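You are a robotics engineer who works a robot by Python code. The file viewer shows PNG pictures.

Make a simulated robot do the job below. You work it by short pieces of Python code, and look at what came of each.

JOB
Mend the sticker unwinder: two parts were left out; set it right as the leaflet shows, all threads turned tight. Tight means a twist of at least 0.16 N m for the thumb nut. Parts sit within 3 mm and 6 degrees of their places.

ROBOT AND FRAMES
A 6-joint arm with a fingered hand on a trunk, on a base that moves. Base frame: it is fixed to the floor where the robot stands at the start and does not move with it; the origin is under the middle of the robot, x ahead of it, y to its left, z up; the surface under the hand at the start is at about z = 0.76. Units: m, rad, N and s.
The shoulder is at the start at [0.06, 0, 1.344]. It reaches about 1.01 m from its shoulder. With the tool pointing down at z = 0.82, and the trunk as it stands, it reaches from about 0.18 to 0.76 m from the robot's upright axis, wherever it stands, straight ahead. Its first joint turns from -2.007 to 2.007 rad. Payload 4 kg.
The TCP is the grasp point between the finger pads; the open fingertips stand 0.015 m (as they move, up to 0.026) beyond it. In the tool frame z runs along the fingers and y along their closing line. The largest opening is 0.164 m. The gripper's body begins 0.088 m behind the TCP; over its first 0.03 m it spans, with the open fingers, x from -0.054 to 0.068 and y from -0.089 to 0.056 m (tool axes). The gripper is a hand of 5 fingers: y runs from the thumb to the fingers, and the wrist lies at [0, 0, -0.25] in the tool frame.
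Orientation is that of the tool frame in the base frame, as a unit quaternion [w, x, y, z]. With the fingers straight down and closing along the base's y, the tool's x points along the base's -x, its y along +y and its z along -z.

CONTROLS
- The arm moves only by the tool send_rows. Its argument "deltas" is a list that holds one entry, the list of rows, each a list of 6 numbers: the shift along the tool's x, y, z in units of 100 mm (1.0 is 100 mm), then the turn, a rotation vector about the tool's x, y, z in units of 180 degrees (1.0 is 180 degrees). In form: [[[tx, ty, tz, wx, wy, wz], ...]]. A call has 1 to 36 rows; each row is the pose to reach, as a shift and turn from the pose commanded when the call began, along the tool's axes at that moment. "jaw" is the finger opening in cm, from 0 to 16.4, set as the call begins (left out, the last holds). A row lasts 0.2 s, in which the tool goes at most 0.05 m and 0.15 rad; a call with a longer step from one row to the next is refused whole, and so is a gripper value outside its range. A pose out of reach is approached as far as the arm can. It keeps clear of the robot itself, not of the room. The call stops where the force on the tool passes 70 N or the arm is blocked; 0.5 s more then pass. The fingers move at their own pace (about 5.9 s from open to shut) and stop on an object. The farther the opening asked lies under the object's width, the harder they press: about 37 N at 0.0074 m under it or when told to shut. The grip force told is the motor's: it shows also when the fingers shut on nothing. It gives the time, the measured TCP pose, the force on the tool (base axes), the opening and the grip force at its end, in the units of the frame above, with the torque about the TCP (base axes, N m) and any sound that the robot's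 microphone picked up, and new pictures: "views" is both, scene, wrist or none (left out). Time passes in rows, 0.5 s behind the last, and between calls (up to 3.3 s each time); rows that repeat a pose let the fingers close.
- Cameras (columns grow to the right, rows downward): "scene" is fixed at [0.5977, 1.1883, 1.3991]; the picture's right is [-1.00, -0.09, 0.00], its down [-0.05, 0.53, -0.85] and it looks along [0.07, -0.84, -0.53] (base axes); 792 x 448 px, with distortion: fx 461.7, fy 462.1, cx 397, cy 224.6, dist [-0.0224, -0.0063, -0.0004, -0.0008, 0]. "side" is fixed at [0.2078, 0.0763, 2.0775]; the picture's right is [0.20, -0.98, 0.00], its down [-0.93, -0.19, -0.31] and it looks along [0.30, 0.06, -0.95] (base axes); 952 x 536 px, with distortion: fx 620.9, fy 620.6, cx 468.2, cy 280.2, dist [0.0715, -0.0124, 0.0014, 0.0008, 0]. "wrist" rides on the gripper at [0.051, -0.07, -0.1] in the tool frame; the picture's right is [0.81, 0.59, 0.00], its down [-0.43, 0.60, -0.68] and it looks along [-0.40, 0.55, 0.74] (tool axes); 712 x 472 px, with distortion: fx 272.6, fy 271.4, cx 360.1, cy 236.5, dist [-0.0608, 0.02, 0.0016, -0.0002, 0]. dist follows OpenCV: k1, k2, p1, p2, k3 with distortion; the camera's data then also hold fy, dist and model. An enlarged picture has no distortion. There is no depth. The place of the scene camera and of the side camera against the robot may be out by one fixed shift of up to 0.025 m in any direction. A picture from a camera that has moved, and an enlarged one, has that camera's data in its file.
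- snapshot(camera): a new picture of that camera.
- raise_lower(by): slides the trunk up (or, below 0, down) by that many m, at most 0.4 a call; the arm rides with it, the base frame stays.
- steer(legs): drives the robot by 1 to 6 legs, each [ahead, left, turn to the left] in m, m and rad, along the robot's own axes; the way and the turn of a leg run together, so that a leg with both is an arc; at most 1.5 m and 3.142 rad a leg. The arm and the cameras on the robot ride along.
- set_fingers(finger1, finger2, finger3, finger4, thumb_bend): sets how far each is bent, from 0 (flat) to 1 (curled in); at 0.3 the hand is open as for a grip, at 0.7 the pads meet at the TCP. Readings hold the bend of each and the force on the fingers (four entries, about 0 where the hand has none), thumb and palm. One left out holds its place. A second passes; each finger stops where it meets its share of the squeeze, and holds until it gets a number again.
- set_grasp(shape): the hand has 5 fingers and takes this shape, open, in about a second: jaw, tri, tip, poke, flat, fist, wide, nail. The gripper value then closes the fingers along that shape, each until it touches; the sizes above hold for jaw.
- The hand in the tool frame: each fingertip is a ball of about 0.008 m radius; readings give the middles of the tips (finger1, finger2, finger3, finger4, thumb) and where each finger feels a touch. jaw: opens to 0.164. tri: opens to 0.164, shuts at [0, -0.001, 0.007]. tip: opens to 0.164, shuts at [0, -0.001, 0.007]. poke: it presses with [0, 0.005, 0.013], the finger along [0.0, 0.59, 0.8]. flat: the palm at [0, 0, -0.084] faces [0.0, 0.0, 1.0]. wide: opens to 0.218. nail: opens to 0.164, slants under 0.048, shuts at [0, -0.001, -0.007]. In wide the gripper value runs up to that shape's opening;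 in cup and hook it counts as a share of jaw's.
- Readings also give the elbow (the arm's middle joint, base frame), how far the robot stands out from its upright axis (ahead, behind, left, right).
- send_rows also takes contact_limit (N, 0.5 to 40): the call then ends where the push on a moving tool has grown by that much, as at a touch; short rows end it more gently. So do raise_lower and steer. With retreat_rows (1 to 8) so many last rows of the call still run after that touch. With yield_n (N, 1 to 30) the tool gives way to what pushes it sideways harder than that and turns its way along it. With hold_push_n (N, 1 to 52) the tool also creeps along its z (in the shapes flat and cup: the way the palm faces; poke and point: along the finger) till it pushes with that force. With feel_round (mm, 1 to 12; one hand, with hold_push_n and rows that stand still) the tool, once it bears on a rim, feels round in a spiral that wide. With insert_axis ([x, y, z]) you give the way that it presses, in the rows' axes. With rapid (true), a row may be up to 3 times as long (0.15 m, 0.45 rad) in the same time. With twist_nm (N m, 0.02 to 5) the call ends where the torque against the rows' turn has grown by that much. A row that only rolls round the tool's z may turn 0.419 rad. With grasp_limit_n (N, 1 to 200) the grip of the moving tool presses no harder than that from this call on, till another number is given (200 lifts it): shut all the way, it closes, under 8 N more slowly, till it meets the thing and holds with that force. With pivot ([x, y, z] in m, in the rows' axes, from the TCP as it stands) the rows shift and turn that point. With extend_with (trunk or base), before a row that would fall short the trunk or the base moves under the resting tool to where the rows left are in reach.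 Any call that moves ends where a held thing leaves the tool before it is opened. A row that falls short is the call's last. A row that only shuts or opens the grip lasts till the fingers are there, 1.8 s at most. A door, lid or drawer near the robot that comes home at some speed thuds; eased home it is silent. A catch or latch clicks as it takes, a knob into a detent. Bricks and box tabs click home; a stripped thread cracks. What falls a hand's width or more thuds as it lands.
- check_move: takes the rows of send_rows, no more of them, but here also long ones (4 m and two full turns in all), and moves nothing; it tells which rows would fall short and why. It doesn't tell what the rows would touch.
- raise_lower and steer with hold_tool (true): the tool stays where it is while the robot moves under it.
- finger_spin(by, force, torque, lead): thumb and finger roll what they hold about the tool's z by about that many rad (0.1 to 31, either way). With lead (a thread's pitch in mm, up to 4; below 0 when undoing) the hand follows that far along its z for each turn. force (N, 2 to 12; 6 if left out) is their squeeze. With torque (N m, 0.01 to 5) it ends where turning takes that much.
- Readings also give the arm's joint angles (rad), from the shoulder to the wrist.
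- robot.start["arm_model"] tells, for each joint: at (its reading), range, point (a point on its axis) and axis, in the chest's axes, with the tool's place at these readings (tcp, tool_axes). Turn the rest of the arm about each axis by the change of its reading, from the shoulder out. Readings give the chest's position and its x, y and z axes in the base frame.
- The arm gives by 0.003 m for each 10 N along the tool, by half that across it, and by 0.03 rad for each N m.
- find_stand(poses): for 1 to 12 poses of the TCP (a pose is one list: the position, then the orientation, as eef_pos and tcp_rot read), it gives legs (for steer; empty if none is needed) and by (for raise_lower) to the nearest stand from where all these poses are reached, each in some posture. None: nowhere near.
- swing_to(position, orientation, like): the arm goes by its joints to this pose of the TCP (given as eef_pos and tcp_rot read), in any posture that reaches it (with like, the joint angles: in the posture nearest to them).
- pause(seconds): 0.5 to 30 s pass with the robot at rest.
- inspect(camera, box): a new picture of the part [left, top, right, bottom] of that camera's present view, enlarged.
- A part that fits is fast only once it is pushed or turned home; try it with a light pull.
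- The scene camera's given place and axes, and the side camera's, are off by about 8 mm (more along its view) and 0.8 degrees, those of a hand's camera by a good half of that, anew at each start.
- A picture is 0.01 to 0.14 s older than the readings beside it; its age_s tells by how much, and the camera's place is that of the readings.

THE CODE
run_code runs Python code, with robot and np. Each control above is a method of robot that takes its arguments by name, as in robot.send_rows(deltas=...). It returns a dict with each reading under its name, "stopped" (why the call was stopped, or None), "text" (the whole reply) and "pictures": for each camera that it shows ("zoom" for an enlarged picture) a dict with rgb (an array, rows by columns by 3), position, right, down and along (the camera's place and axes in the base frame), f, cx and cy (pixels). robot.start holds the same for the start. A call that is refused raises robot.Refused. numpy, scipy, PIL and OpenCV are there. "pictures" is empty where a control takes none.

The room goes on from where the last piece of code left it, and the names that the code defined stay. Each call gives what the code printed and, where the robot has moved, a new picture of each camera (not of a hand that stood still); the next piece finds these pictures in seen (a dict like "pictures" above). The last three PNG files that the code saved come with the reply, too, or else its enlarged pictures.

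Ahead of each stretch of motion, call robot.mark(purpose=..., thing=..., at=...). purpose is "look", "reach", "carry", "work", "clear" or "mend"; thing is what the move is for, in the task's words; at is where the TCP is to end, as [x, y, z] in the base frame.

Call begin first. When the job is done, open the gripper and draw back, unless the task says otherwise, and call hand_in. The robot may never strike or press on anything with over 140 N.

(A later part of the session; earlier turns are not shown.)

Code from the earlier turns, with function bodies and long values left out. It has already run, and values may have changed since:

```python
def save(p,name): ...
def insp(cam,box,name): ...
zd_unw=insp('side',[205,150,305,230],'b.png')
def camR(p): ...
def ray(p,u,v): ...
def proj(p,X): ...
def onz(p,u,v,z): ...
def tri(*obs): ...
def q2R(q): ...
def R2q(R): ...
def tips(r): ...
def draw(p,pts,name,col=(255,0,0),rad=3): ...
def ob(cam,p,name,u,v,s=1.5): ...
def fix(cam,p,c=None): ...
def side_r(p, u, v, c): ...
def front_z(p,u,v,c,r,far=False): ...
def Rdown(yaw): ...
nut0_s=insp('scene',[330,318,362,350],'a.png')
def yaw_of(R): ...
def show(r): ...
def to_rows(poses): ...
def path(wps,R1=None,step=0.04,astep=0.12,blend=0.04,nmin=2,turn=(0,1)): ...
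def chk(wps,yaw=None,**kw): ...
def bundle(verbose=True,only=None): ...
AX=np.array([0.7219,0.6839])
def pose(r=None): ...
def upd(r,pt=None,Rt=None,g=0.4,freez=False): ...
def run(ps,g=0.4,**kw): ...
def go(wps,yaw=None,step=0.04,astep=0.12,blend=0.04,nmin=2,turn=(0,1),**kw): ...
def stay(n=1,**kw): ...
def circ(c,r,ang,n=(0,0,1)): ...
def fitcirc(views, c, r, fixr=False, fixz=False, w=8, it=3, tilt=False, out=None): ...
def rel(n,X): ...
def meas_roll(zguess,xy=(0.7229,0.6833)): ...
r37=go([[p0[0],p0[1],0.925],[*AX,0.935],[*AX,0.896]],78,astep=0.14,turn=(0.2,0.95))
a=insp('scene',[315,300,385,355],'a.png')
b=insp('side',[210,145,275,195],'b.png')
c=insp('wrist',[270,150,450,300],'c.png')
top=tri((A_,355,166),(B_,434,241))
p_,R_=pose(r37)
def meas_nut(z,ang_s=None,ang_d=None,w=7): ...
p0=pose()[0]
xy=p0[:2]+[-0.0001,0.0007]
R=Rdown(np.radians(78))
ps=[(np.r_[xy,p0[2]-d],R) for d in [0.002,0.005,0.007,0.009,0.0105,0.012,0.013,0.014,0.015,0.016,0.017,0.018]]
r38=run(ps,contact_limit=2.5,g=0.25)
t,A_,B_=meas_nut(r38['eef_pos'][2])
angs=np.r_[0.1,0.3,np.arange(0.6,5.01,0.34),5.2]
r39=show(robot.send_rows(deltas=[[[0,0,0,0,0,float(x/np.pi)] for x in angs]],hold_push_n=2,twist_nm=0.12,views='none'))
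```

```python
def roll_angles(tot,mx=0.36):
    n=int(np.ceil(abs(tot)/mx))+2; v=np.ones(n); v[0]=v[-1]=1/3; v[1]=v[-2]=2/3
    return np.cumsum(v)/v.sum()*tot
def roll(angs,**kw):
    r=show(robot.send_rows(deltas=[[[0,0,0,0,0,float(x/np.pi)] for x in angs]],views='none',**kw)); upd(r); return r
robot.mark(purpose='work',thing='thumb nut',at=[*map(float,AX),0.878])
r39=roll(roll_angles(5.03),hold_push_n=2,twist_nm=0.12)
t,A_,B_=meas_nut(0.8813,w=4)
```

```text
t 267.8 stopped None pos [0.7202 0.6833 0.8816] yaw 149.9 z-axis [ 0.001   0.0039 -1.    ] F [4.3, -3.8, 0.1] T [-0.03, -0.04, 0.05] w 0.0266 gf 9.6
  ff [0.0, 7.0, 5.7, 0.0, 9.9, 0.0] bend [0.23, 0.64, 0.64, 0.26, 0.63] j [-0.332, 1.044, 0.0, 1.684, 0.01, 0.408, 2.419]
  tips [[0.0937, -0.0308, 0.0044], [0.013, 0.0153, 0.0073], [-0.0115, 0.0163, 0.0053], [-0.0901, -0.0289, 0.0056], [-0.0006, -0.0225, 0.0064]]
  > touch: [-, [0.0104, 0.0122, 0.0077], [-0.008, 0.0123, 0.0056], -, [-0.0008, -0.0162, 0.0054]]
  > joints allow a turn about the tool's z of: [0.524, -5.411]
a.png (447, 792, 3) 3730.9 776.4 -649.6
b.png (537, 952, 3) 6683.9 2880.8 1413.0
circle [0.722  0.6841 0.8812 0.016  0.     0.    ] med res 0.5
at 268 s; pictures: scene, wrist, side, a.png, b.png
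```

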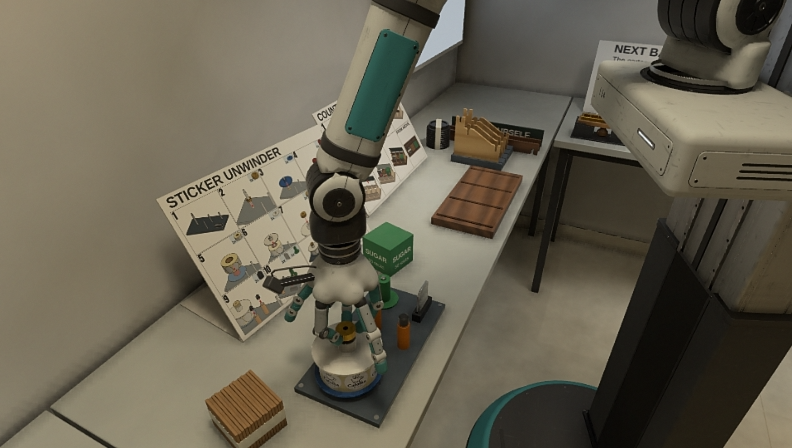

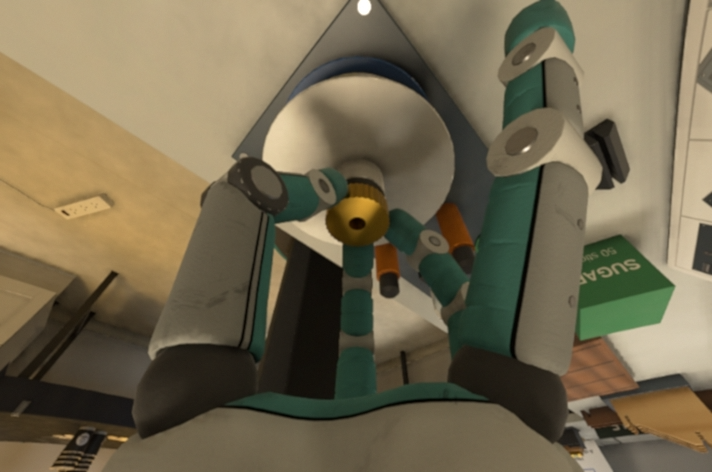

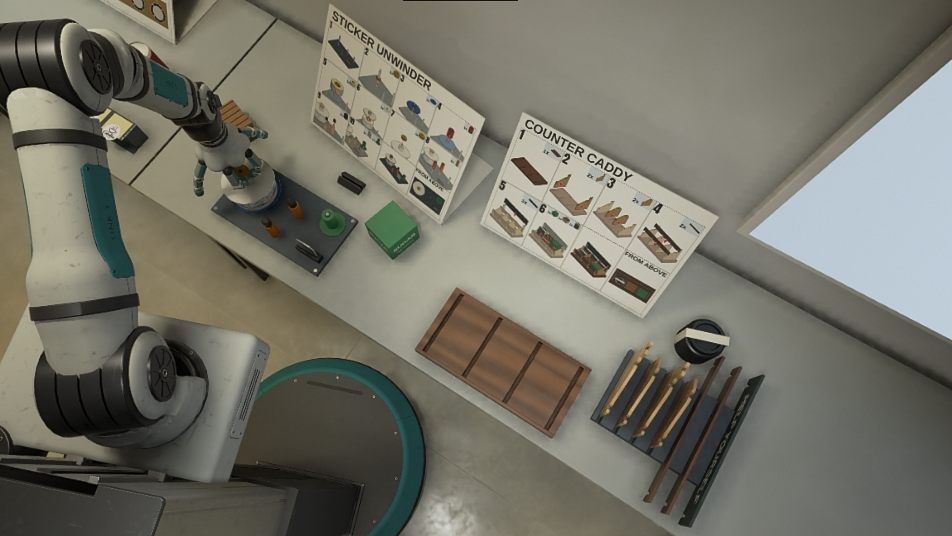

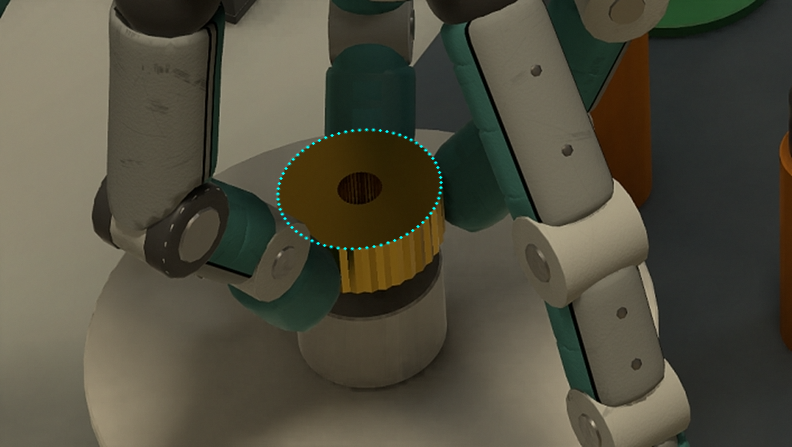

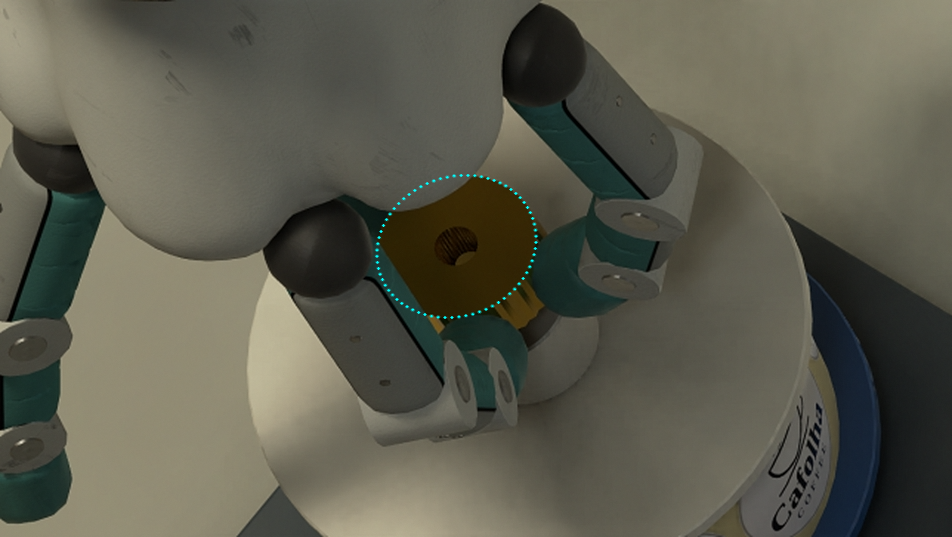

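```python
seat=fitcirc([(fix('scene',nut0_s),list(range(0,130,3))+list(range(215,360,3))),(fix('side',zd_unw),list(range(225,360,3))+list(range(0,20,3)))],[0.722,0.6842,0.8773],0.016,w=4,fixr=True)
def windback(ang,dp=(0,0,0)):
    d=[float(x) for x in pose()[1].T@np.array(dp,float)*10]
    rows=[[0,0,0,0,0,0],d+[0,0,-0.03/np.pi]]+[d+[0,0,float(-(0.03+x)/np.pi)] for x in roll_angles(ang-0.03,0.40)]
    r=robot.send_rows(deltas=[rows],jaw=4.0,views='none'); upd(r); return show(r)
def stroke(ang,**kw):
    stay(3,jaw=0,grasp_limit_n=10)
    return roll(roll_angles(ang),hold_push_n=2,twist_nm=0.12,**kw)
robot.mark(purpose='work',thing='thumb nut',at=[*map(float,AX),0.878])
windback(5.03,(0.0009,-0.0004,0.0005))
r40=stroke(5.03)
t,A_,B_=meas_nut(0.8802,w=4)
```

```text
circle [0.722  0.6841 0.8773 0.016  0.     0.    ] med res 0.53
t 273.7 stopped None pos [0.7204 0.6832 0.8817] yaw 78.2 z-axis [-0.0047 -0.0038 -1.    ] F [0.1, 0.5, 0.6] T [-0.05, 0.01, 0.0] w 0.0386 gf 0.1
  ff [0.1, 0.0, 0.1, 0.1, 0.1, 0.1] bend [0.0, 0.6, 0.61, 0.0, 0.61] j [-0.333, 1.047, 0.0, 1.676, -0.002, 0.422, -2.601]
  tips [[0.1129, -0.0364, -0.0108], [0.0165, 0.023, 0.007], [-0.0163, 0.0211, 0.0062], [-0.1122, -0.0361, -0.011], [-0.0002, -0.0285, 0.0067]]
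  > joints allow a turn about the tool's z of: [5.585, -0.349]
t 275.6 stopped None pos [0.7203 0.6833 0.8814] yaw 78.0 z-axis [-0.0047 -0.0038 -1.    ] F [-1.1, -0.4, 0.6] T [0.03, -0.05, 0.0] w 0.0287 gf 7.1
  ff [0.0, 3.6, 4.1, 0.1, 5.6, 0.0] bend [0.22, 0.64, 0.64, 0.22, 0.62] j [-0.333, 1.047, 0.0, 1.676, -0.002, 0.421, -2.595]
  tips [[0.0954, -0.0307, 0.0025], [0.0123, 0.0158, 0.0062], [-0.0115, 0.0168, 0.0071], [-0.0952, -0.0305, 0.0024], [-0.0001, -0.0235, 0.0059]]
  > mean force: [-0.18, 0.26, 0.17]
  > touch: [-, [0.008, 0.0116, 0.0066], [-0.0086, 0.0118, 0.0076], -, [0.0008, -0.0172, 0.0059]]
  > joints allow a turn about the tool's z of: [5.585, -0.349]
t 280.1 stopped None pos [0.7214 0.6846 0.8794] yaw 149.7 z-axis [ 0.0005  0.0019 -1.    ] F [3.4, -2.6, 2.0] T [-0.03, 0.01, 0.08] w 0.0297 gf 10.1
  ff [0.0, 7.4, 5.5, 0.1, 8.4, 0.1] bend [0.27, 0.64, 0.64, 0.27, 0.62] j [-0.332, 1.051, 0.0, 1.679, 0.009, 0.408, 2.424]
  tips [[0.0895, -0.0294, 0.0056], [0.0134, 0.0171, 0.0054], [-0.0114, 0.0187, 0.0067], [-0.0891, -0.0274, 0.0047], [-0.0001, -0.0218, 0.0063]]
  > touch: [-, [0.0086, 0.0128, 0.0053], [-0.0081, 0.0133, 0.0062], -, [0.0007, -0.0158, 0.0057]]
  > joints allow a turn about the tool's z of: [0.524, -5.411]
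a.png (447, 792, 3) 3730.9 776.4 -649.6
b.png (537, 952, 3) 6683.9 2880.8 1413.0
circle [0.722  0.6841 0.8803 0.016  0.     0.    ] med res 0.5
at 280 s; pictures: scene, wrist, side, a.png, b.png
```

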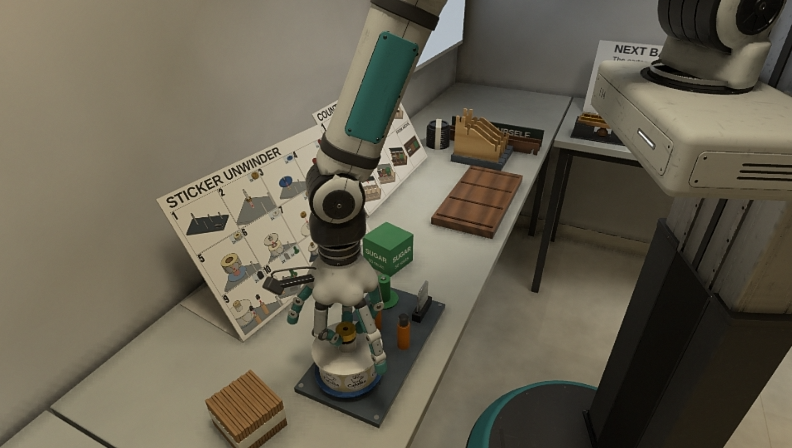

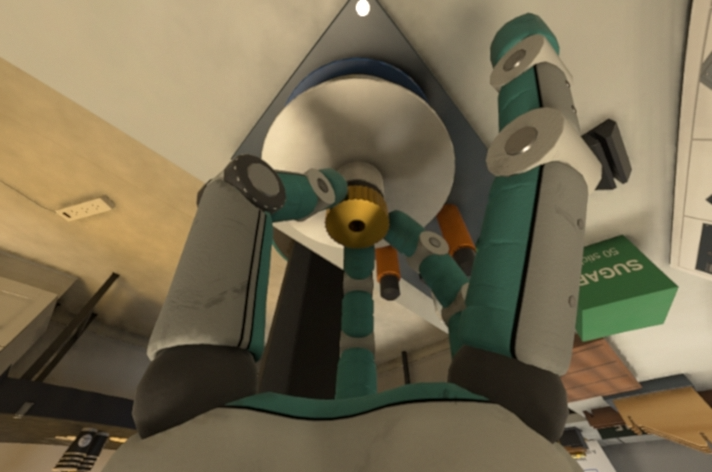

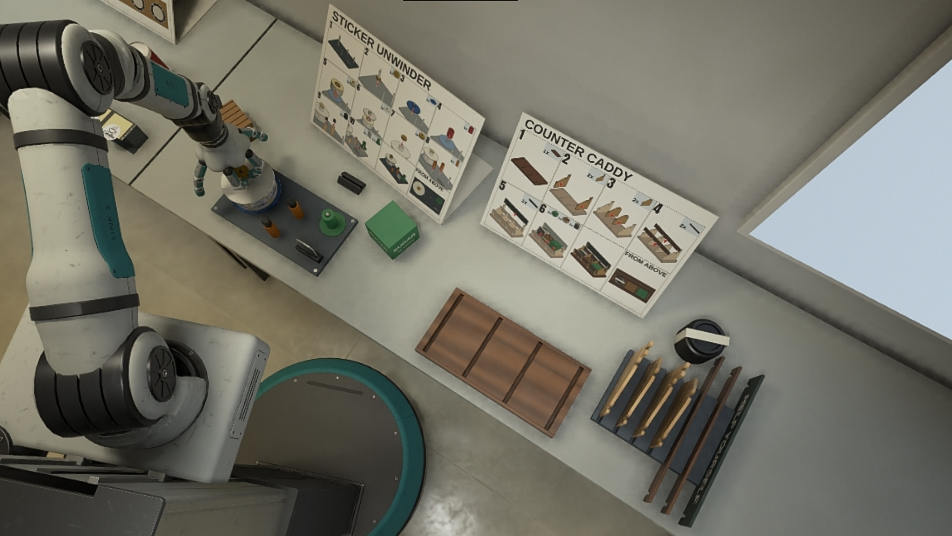

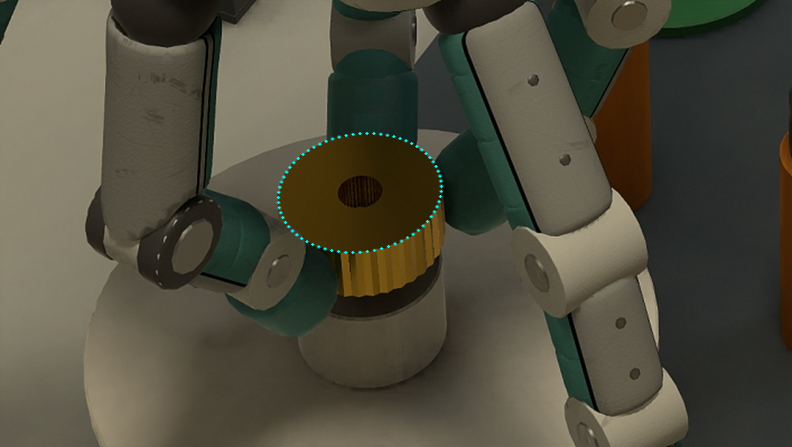

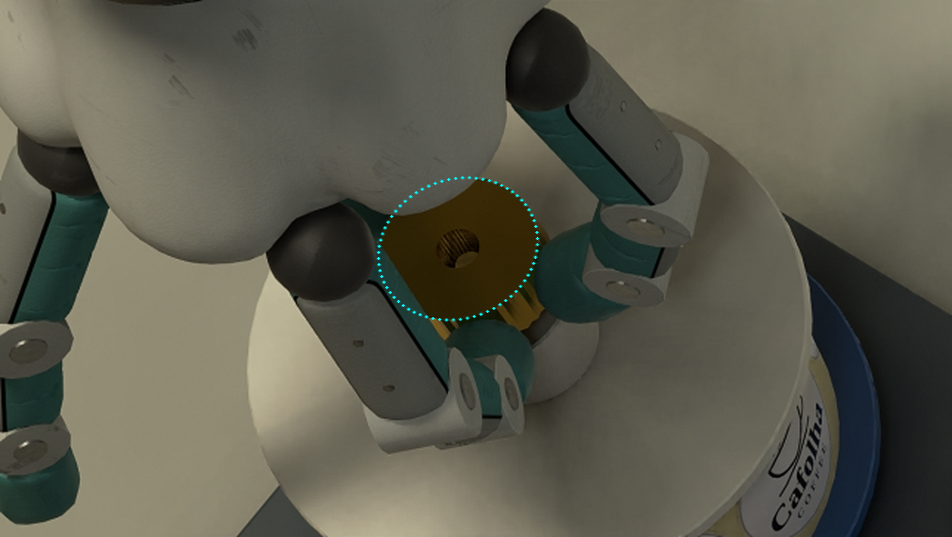

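```python
robot.mark(purpose='work',thing='thumb nut',at=[*map(float,AX),0.878])
windback(5.2,(0.0008,-0.0003,0.0007))
r41=stroke(5.5)
assert not r41['stopped']
windback(5.5,(0,0,0.0007))
r42=stroke(5.5)
t,A_,B_=meas_nut(0.8781,w=4)
```

```text
t 285.9 stopped None pos [0.7223 0.6845 0.8791] yaw 87.8 z-axis [-0.0056  0.0058 -1.    ] F [-0.5, 0.1, -0.3] T [-0.01, 0.02, -0.01] w 0.0386 gf 0.0
  ff [0.0, 0.0, 0.0, 0.1, 0.0, 0.1] bend [0.0, 0.6, 0.6, 0.0, 0.61] j [-0.328, 1.054, 0.0, 1.672, 0.017, 0.417, -2.789]
  tips [[0.113, -0.0356, -0.0099], [0.0154, 0.0224, 0.0076], [-0.0164, 0.0234, 0.0066], [-0.1114, -0.0357, -0.0085], [0.0, -0.0286, 0.0068]]
  > joints allow a turn about the tool's z of: [5.76, -0.175]
t 287.8 stopped None pos [0.7227 0.6845 0.879 ] yaw 87.7 z-axis [-0.0027  0.0057 -1.    ] F [1.0, 0.9, -0.5] T [0.04, -0.02, 0.02] w 0.0254 gf 8.9
  ff [0.0, 4.2, 5.4, 0.0, 8.8, 0.1] bend [0.21, 0.63, 0.63, 0.25, 0.64] j [-0.328, 1.054, 0.0, 1.672, 0.019, 0.415, -2.791]
  tips [[0.0965, -0.0311, 0.0017], [0.013, 0.0175, 0.0059], [-0.0128, 0.0184, 0.0072], [-0.0922, -0.0299, 0.0039], [0.0005, -0.0208, 0.0074]]
  > mean force: [0.42, 0.51, 0.09]
  > touch: [-, [0.0092, 0.0124, 0.0061], [-0.0088, 0.0137, 0.0074], -, [-0.0004, -0.0161, 0.0075]]
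  > joints allow a turn about the tool's z of: [5.76, -0.175]
t 292.5 stopped None pos [0.7224 0.6845 0.8764] yaw 132.7 z-axis [-0.0029  0.0034 -1.    ] F [1.2, 0.5, 1.9] T [0.06, -0.01, 0.06] w 0.0265 gf 9.7
  ff [0.0, 5.7, 6.9, 0.0, 10.5, 0.0] bend [0.27, 0.64, 0.63, 0.27, 0.64] j [-0.33, 1.059, 0.0, 1.667, 0.014, 0.415, 2.716]
  tips [[0.0903, -0.0291, 0.0051], [0.0123, 0.0178, 0.0057], [-0.0128, 0.0184, 0.0072], [-0.0888, -0.0289, 0.0053], [0.0005, -0.0208, 0.0074]]
  > touch: [-, [0.0086, 0.0139, 0.006], [-0.0085, 0.0139, 0.0075], -, [0.0019, -0.0164, 0.007]]
  > joints allow a turn about the tool's z of: [0.175, -5.76]
t 297.4 stopped None pos [0.7206 0.6849 0.8775] yaw 88.1 z-axis [-0.0056  0.0029 -1.    ] F [0.3, -1.2, -1.0] T [-0.04, 0.03, 0.02] w 0.0386 gf 0.1
  ff [0.0, 0.0, 0.0, 0.1, 0.1, 0.0] bend [0.0, 0.6, 0.6, 0.0, 0.61] j [-0.33, 1.059, 0.0, 1.667, 0.016, 0.417, -2.789]
  tips [[0.1121, -0.0368, -0.0114], [0.0176, 0.0231, 0.0071], [-0.0174, 0.0228, 0.007], [-0.1104, -0.0363, -0.0087], [0.0003, -0.0286, 0.0074]]
  > joints allow a turn about the tool's z of: [5.76, -0.175]
t 299.1 stopped None pos [0.7233 0.6848 0.8757] yaw 87.7 z-axis [-0.0042  0.0043 -1.    ] F [1.2, -0.6, 0.2] T [0.01, -0.03, 0.0] w 0.026 gf 10.2
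  ff [0.0, 5.3, 5.9, 0.0, 10.7, 0.0] bend [0.2, 0.64, 0.64, 0.19, 0.64] j [-0.33, 1.059, 0.0, 1.667, 0.017, 0.415, -2.787]
  tips [[0.097, -0.0313, 0.0012], [0.0132, 0.0185, 0.0054], [-0.0122, 0.0169, 0.0074], [-0.0979, -0.0323, 0.001], [-0.0001, -0.0212, 0.0068]]
  > mean force: [0.44, 0.18, 0.22]
  > touch: [-, [0.0101, 0.0121, 0.0063], [-0.0089, 0.0122, 0.0066], -, [-0.0001, -0.0148, 0.0068]]
  > joints allow a turn about the tool's z of: [5.76, -0.175]
t 304.0 stopped None pos [0.7227 0.6852 0.8761] yaw 133.0 z-axis [-0.0047  0.0042 -1.    ] F [0.2, 1.7, 2.4] T [0.0, -0.01, 0.02] w 0.0261 gf 9.9
  ff [0.0, 5.1, 6.6, 0.0, 11.4, 0.0] bend [0.27, 0.64, 0.64, 0.25, 0.64] j [-0.33, 1.065, 0.0, 1.665, 0.014, 0.414, 2.712]
  tips [[0.0894, -0.0292, 0.0051], [0.0132, 0.0185, 0.0054], [-0.0122, 0.0169, 0.0074], [-0.0906, -0.0303, 0.0049], [-0.0001, -0.0212, 0.0068]]
  > touch: [-, [0.0102, 0.0121, 0.0064], [-0.009, 0.0122, 0.0069], -, [-0.0001, -0.0146, 0.0076]]
  > joints allow a turn about the tool's z of: [0.175, -5.76]
a.png (447, 792, 3) 3730.9 776.4 -649.6
b.png (537, 952, 3) 6683.9 2880.8 1413.0
circle [0.722  0.6842 0.8781 0.016  0.     0.    ] med res 0.55
at 304 s; pictures: scene, wrist, side, a.png, b.png
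```

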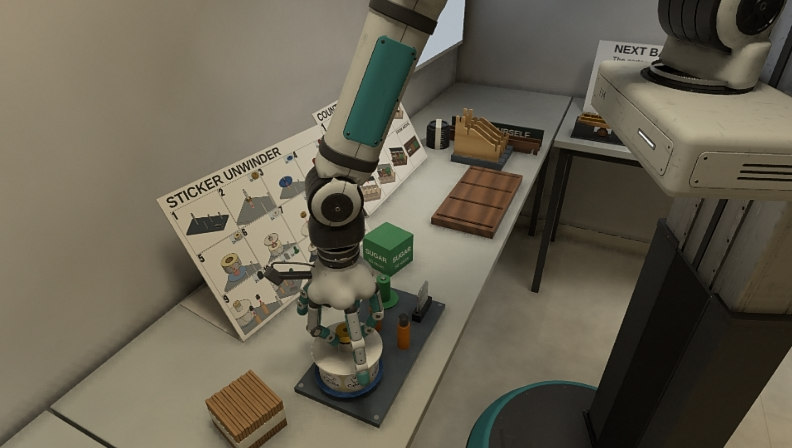

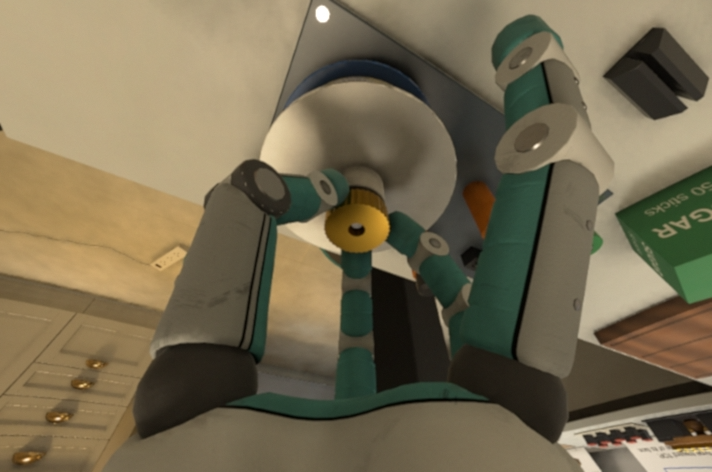

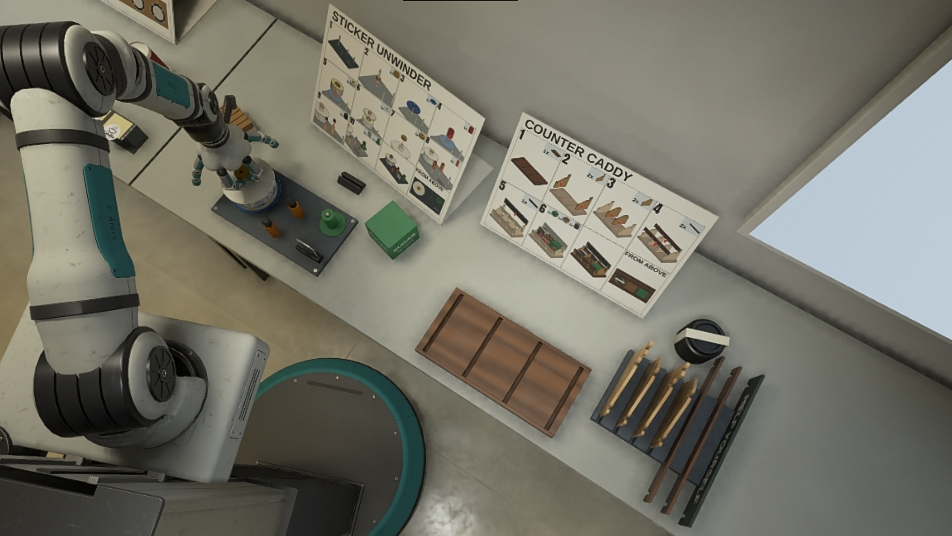

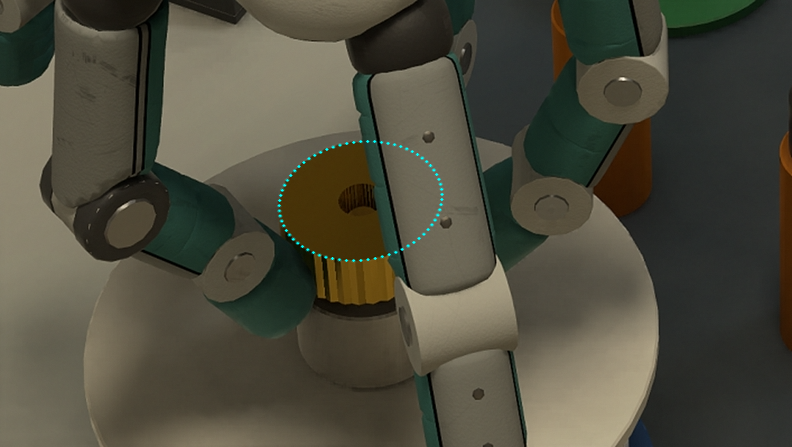

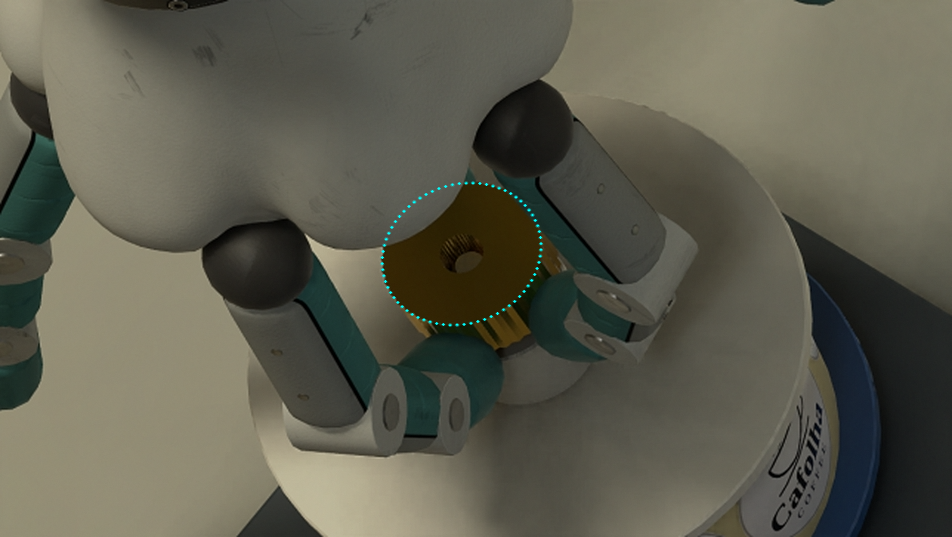

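```python
robot.mark(purpose='work',thing='thumb nut',at=[*map(float,AX),0.878])
windback(5.4,(0,0.0002,0.0027))
stay(3,jaw=0,grasp_limit_n=11)
angs=np.cumsum([0.13,0.27]+[0.38]*6+[0.3,0.2,0.12]+[0.05]*25); print(angs[[10,-1]])
r43=roll(angs,hold_push_n=1.5,twist_nm=0.2)
t,A_,B_=meas_nut(0.8773,w=4)
```

```text
t 308.8 stopped None pos [0.7225 0.6857 0.8764] yaw 82.5 z-axis [-0.0043 -0.0011 -1.    ] F [-0.5, 0.8, 0.1] T [-0.01, 0.0, -0.03] w 0.0391 gf 0.0
  ff [0.1, 0.1, 0.0, 0.1, 0.0, 0.0] bend [0.0, 0.6, 0.6, 0.0, 0.61] j [-0.333, 1.061, 0.0, 1.665, 0.002, 0.419, -2.676]
  tips [[0.1131, -0.0371, -0.0112], [0.0172, 0.0224, 0.0054], [-0.0166, 0.0228, 0.0071], [-0.112, -0.0355, -0.0113], [-0.0004, -0.0277, 0.0074]]
  > joints allow a turn about the tool's z of: [5.585, -0.349]
t 310.7 stopped None pos [0.7225 0.6855 0.8755] yaw 82.1 z-axis [-0.003  -0.0026 -1.    ] F [1.9, 0.2, 0.6] T [-0.01, -0.06, -0.01] w 0.0261 gf 11.5
  ff [0.0, 5.9, 6.3, 0.0, 11.5, 0.1] bend [0.18, 0.63, 0.64, 0.23, 0.64] j [-0.333, 1.061, 0.0, 1.665, 0.0, 0.415, -2.669]
  tips [[0.0989, -0.0319, 0.0011], [0.0142, 0.018, 0.0056], [-0.0116, 0.0165, 0.007], [-0.0938, -0.0313, 0.002], [0.0007, -0.0211, 0.0068]]
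  > mean force: [1.0, -0.16, 0.03]
  > touch: [-, [0.0089, 0.0123, 0.0059], [-0.0091, 0.012, 0.0076], -, [-0.0011, -0.016, 0.0065]]
  > joints allow a turn about the tool's z of: [5.585, -0.349]
[3.3  4.55]
t 319.1 stopped stopped in row 28: the torque grew by the amount asked; the commanded pose is now the measured one pos [0.7223 0.6847 0.875 ] yaw -152.6 z-axis [-0.0054 -0.0034 -1.    ] F [-0.1, 0.3, 0.1] T [-0.02, 0.0, 0.19] w 0.0265 gf 10.8
  ff [0.0, 5.3, 8.2, 0.0, 11.8, 0.1] bend [0.2, 0.64, 0.64, 0.27, 0.64] j [-0.333, 1.066, 0.0, 1.662, 0.002, 0.419, 1.424]
  tips [[0.096, -0.0309, 0.0024], [0.0119, 0.0177, 0.0059], [-0.0132, 0.0174, 0.0071], [-0.0893, -0.0292, 0.0044], [0.0007, -0.0211, 0.0068]]
  > touch: [-, [0.0089, 0.0132, 0.0053], [-0.0098, 0.0121, 0.0067], -, [0.0007, -0.0155, 0.0073]]
  > joints allow a turn about the tool's z of: [1.571, -4.363]
  > stopped in row 28: the torque grew by the amount asked; the commanded pose is now the measured one
a.png (447, 792, 3) 3730.9 776.4 -649.6
b.png (537, 952, 3) 6683.9 2880.8 1413.0
circle [0.7221 0.6841 0.8773 0.016  0.     0.    ] med res 0.71
at 319 s; pictures: scene, wrist, side, a.png, b.png
```

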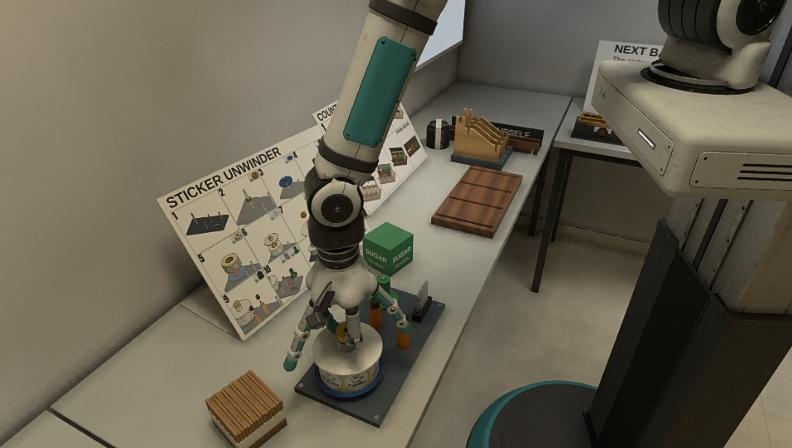

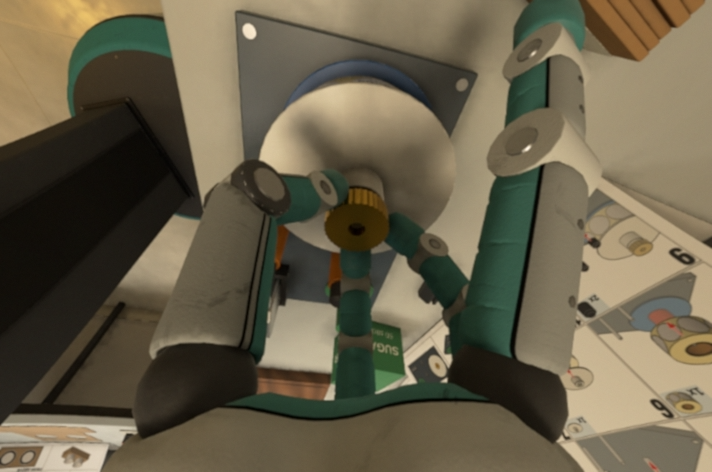

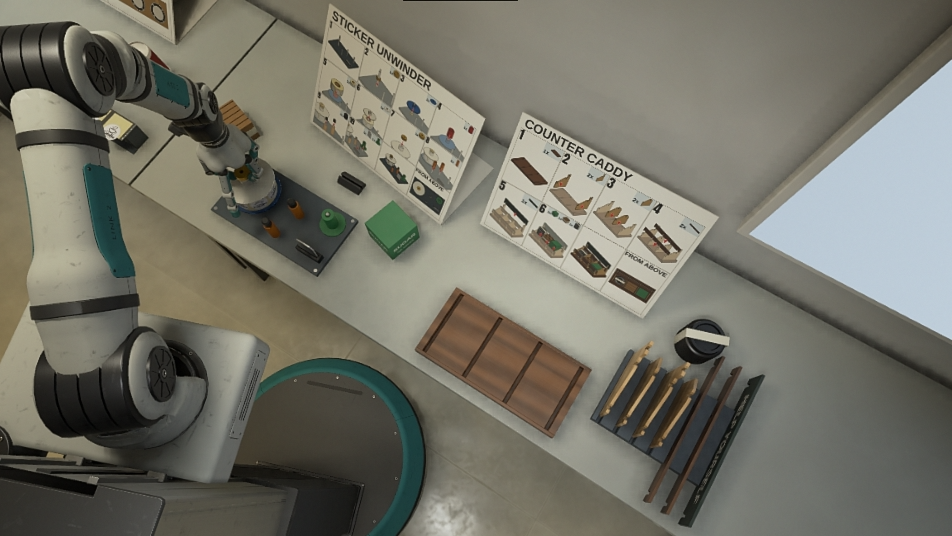

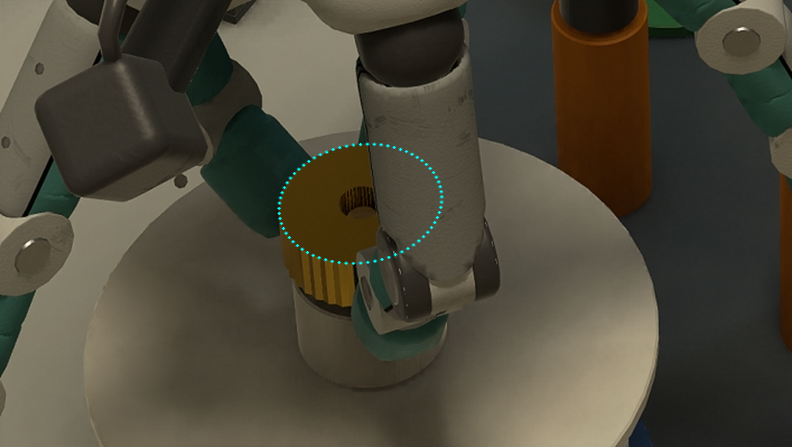

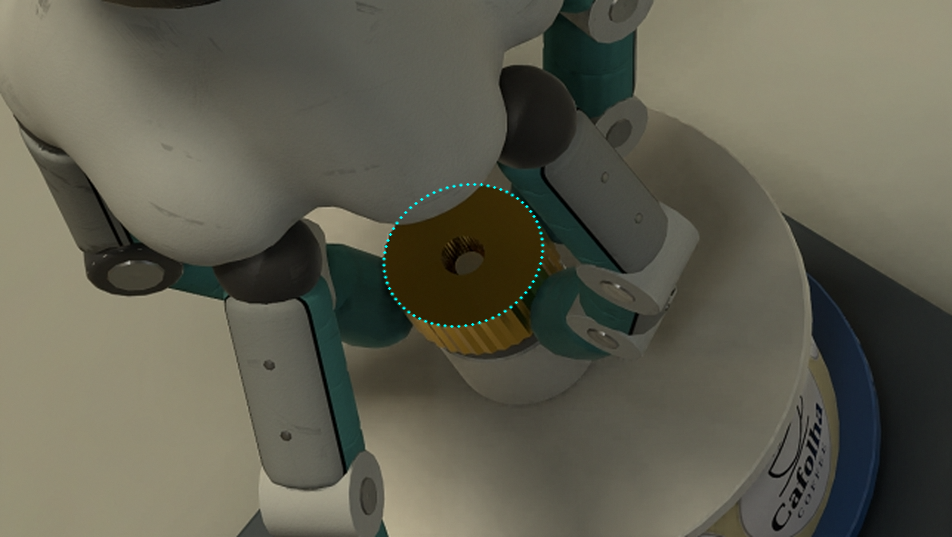

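```python
s=robot.snapshot(camera='wrist'); print([k for k in s])
if 'wrist_torque' in s:
    print([robot.snapshot(camera='wrist')['wrist_torque'] for _ in range(6)])
else:
    for _ in range(2):
        r=robot.pause(seconds=0.5); print(r['wrist_torque'],r['ft_force'],[l for l in r['text'].split('\n') if 'mean' in l or 'sound' in l])
```

```text
['stopped', 'text', 'taken', 'pictures']
[0.01, 0.0, 0.18] [0.1, -0.6, 0.9] ['mean force: [0.29, -0.54, 0.46]']
[-0.02, 0.01, 0.2] [0.3, -0.1, -0.5] ['mean force: [0.38, -0.14, 0.27]']
at 320 s; pictures: scene, wrist, side
```

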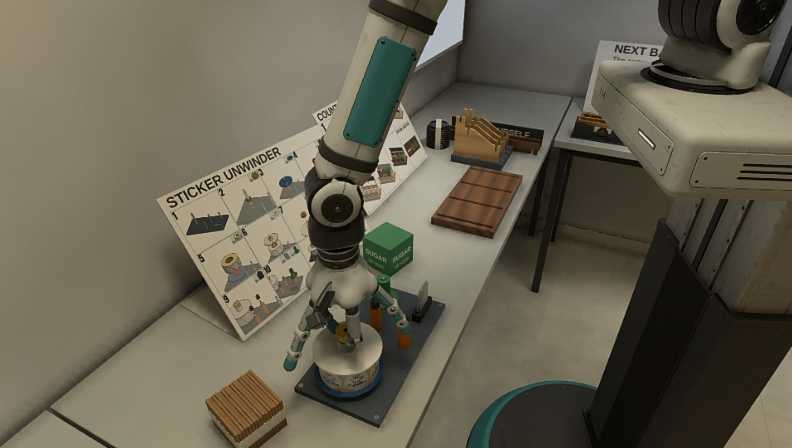

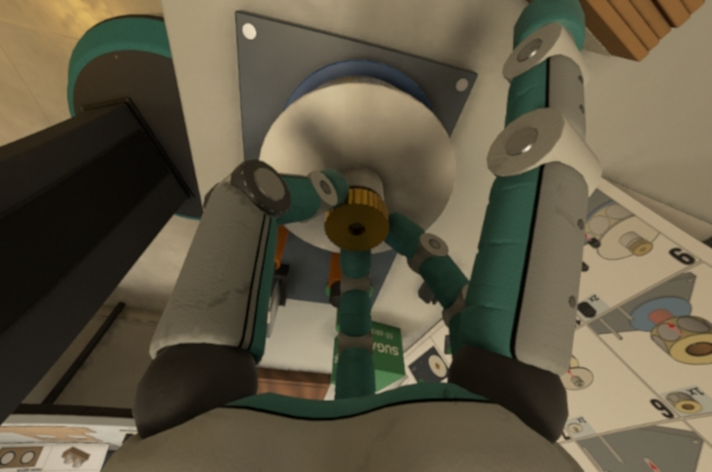

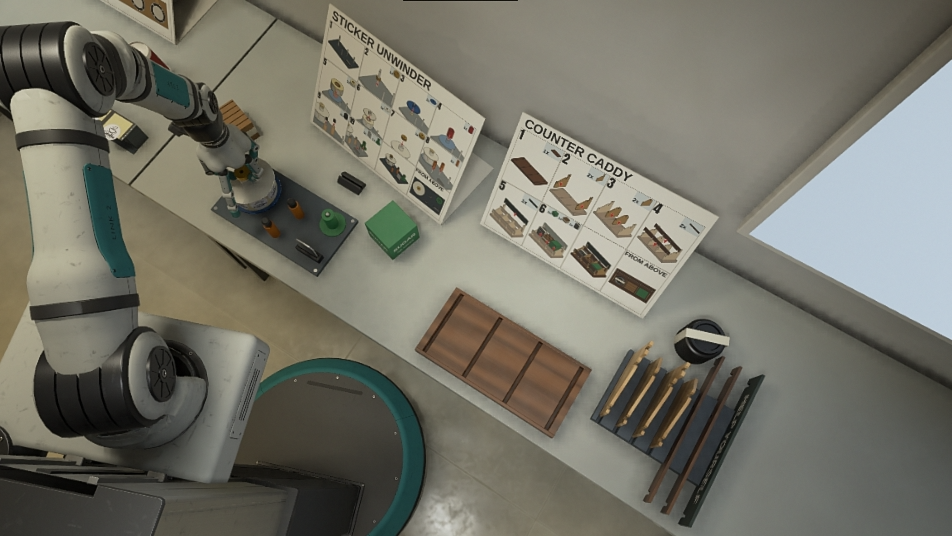

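```python
robot.mark(purpose='work',thing='thumb nut',at=[*map(float,AX),0.876])
r44=roll(np.arange(1,7)*0.012,twist_nm=0.06)
```

```text
t 321.8 stopped None pos [0.722  0.6858 0.8739] yaw -156.7 z-axis [-0.0106  0.0019 -0.9999] F [-3.4, -0.8, 2.3] T [-0.01, -0.02, 0.15] w 0.0254 gf 10.9
  ff [0.1, 7.4, 6.9, 0.1, 10.1, 0.0] bend [0.2, 0.63, 0.64, 0.27, 0.64] j [-0.332, 1.068, 0.0, 1.658, 0.014, 0.422, 1.484]
  tips [[0.096, -0.0309, 0.0024], [0.0134, 0.0177, 0.0066], [-0.0151, 0.0128, 0.0062], [-0.0893, -0.0292, 0.0044], [-0.0001, -0.0201, 0.0061]]
  > touch: [-, [0.0094, 0.0138, 0.0057], [-0.0111, 0.0099, 0.0057], -, [0.001, -0.0156, 0.0062]]
  > joints allow a turn about the tool's z of: [1.396, -4.538]
at 322 s; pictures: scene, wrist, side
```

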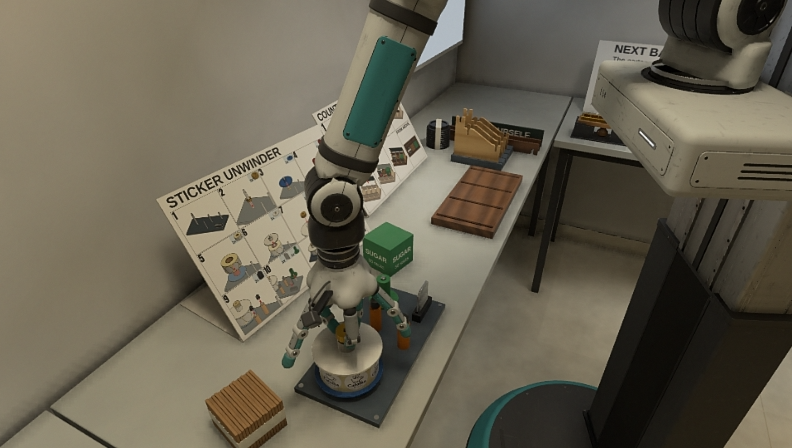

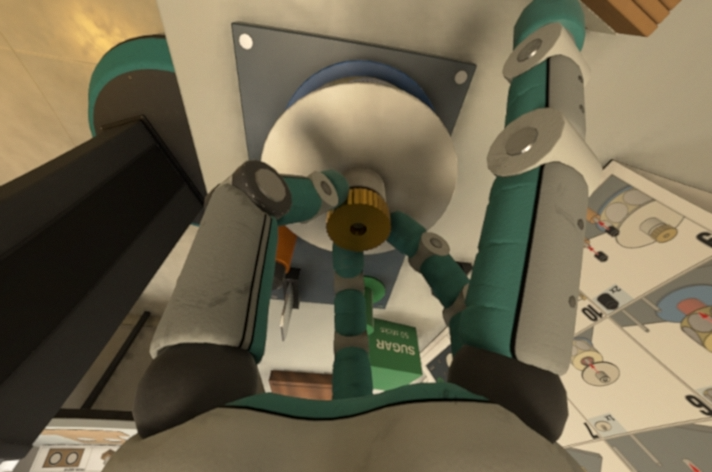

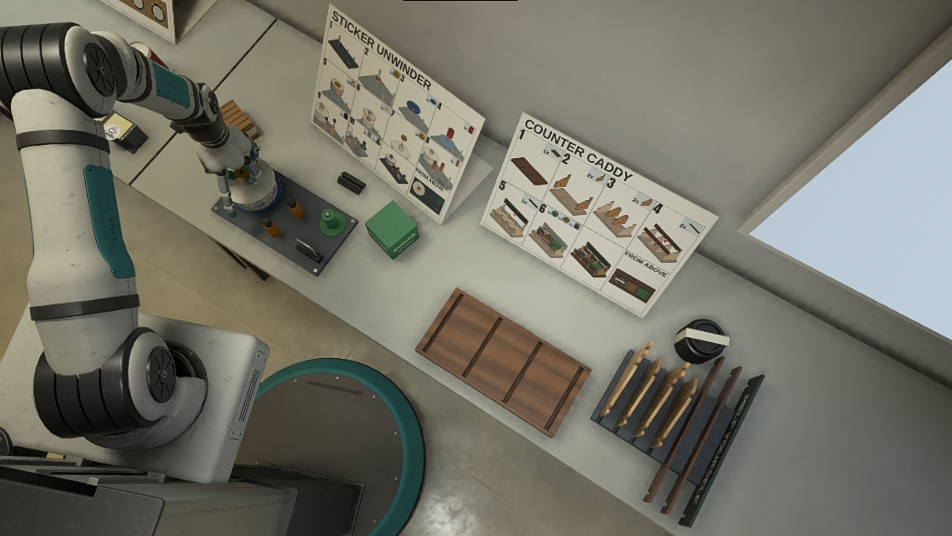

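```python
k0=insp('side',[228,160,258,188],'c.png')
robot.mark(purpose='mend',thing='thumb nut',at=[*map(float,AX),0.878])
p0,R0=pose()
run([(p0,R0),(np.r_[AX+[0.0002,0.0006],0.8765],Rdown(np.radians(-153))),(np.r_[AX+[0.0002,0.0006],0.878],Rdown(np.radians(-148)))],jaw=3.8)
robot.mark(purpose='work',thing='thumb nut',at=[*map(float,AX),0.878])
stay(4,jaw=0,grasp_limit_n=22)
r45=roll(np.arange(1,21)*0.012,twist_nm=0.24)
k1=insp('side',[228,160,258,188],'b.png')
```

```text
c.png (537, 952, 3) 9628.0 3934.4 1901.3
t 324.5 stopped None pos [0.7225 0.6838 0.8801] yaw -148.4 z-axis [ 0.0049 -0.0028 -1.    ] F [0.3, 0.3, 0.8] T [0.02, 0.0, 0.03] w 0.0388 gf 0.0
  ff [0.0, 0.1, 0.1, 0.0, 0.1, 0.0] bend [0.09, 0.61, 0.61, 0.0, 0.61] j [-0.332, 1.051, 0.0, 1.676, 0.0, 0.41, 1.353]
  tips [[0.1082, -0.036, -0.0064], [0.0155, 0.0215, 0.0062], [-0.0163, 0.0219, 0.0062], [-0.1121, -0.0368, -0.0107], [0.0004, -0.0272, 0.0062]]
  > joints allow a turn about the tool's z of: [1.571, -4.363]
t 326.2 stopped None pos [0.7223 0.6842 0.8797] yaw -148.6 z-axis [ 0.0044 -0.0008 -1.    ] F [-1.0, 0.8, 0.2] T [0.08, -0.01, -0.01] w 0.0267 gf 22.2
  ff [0.0, 11.6, 11.4, 0.0, 21.1, 0.0] bend [0.16, 0.64, 0.64, 0.18, 0.64] j [-0.332, 1.051, 0.0, 1.676, 0.003, 0.41, 1.351]
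  tips [[0.1007, -0.033, -0.0007], [0.0118, 0.0167, 0.0065], [-0.0114, 0.0167, 0.0056], [-0.0972, -0.0318, 0.0008], [0.0, -0.0194, 0.0056]]
  > mean force: [-0.44, 0.61, 0.07]
  > touch: [-, [0.0087, 0.013, 0.0062], [-0.0096, 0.0132, 0.0062], -, [-0.0001, -0.0142, 0.0064]]
  > joints allow a turn about the tool's z of: [1.571, -4.363]
t 331.2 stopped stopped in row 14: the torque grew by the amount asked; the commanded pose is now the measured one pos [0.7218 0.6832 0.8793] yaw -156.3 z-axis [ 0.0094  0.004  -0.9999] F [-0.2, 2.0, 0.9] T [0.09, 0.05, 0.25] w 0.0274 gf 22.4
  ff [0.1, 12.0, 12.1, 0.0, 23.1, 0.0] bend [0.17, 0.64, 0.64, 0.27, 0.63] j [-0.33, 1.049, 0.0, 1.682, 0.007, 0.398, 1.484]
  tips [[0.0986, -0.0329, -0.0001], [0.013, 0.0156, 0.0054], [-0.0111, 0.0177, 0.0051], [-0.0894, -0.0287, 0.005], [0.0007, -0.0208, 0.0056]]
  > touch: [-, [0.0101, 0.0118, 0.0071], [-0.0083, 0.0116, 0.0061], -, [0.0002, -0.0172, 0.0064]]
  > joints allow a turn about the tool's z of: [1.396, -4.538]
  > stopped in row 14: the torque grew by the amount asked; the commanded pose is now the measured one
b.png (537, 952, 3) 9628.0 3934.4 1901.3
at 331 s; pictures: scene, wrist, side, c.png, b.png
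```

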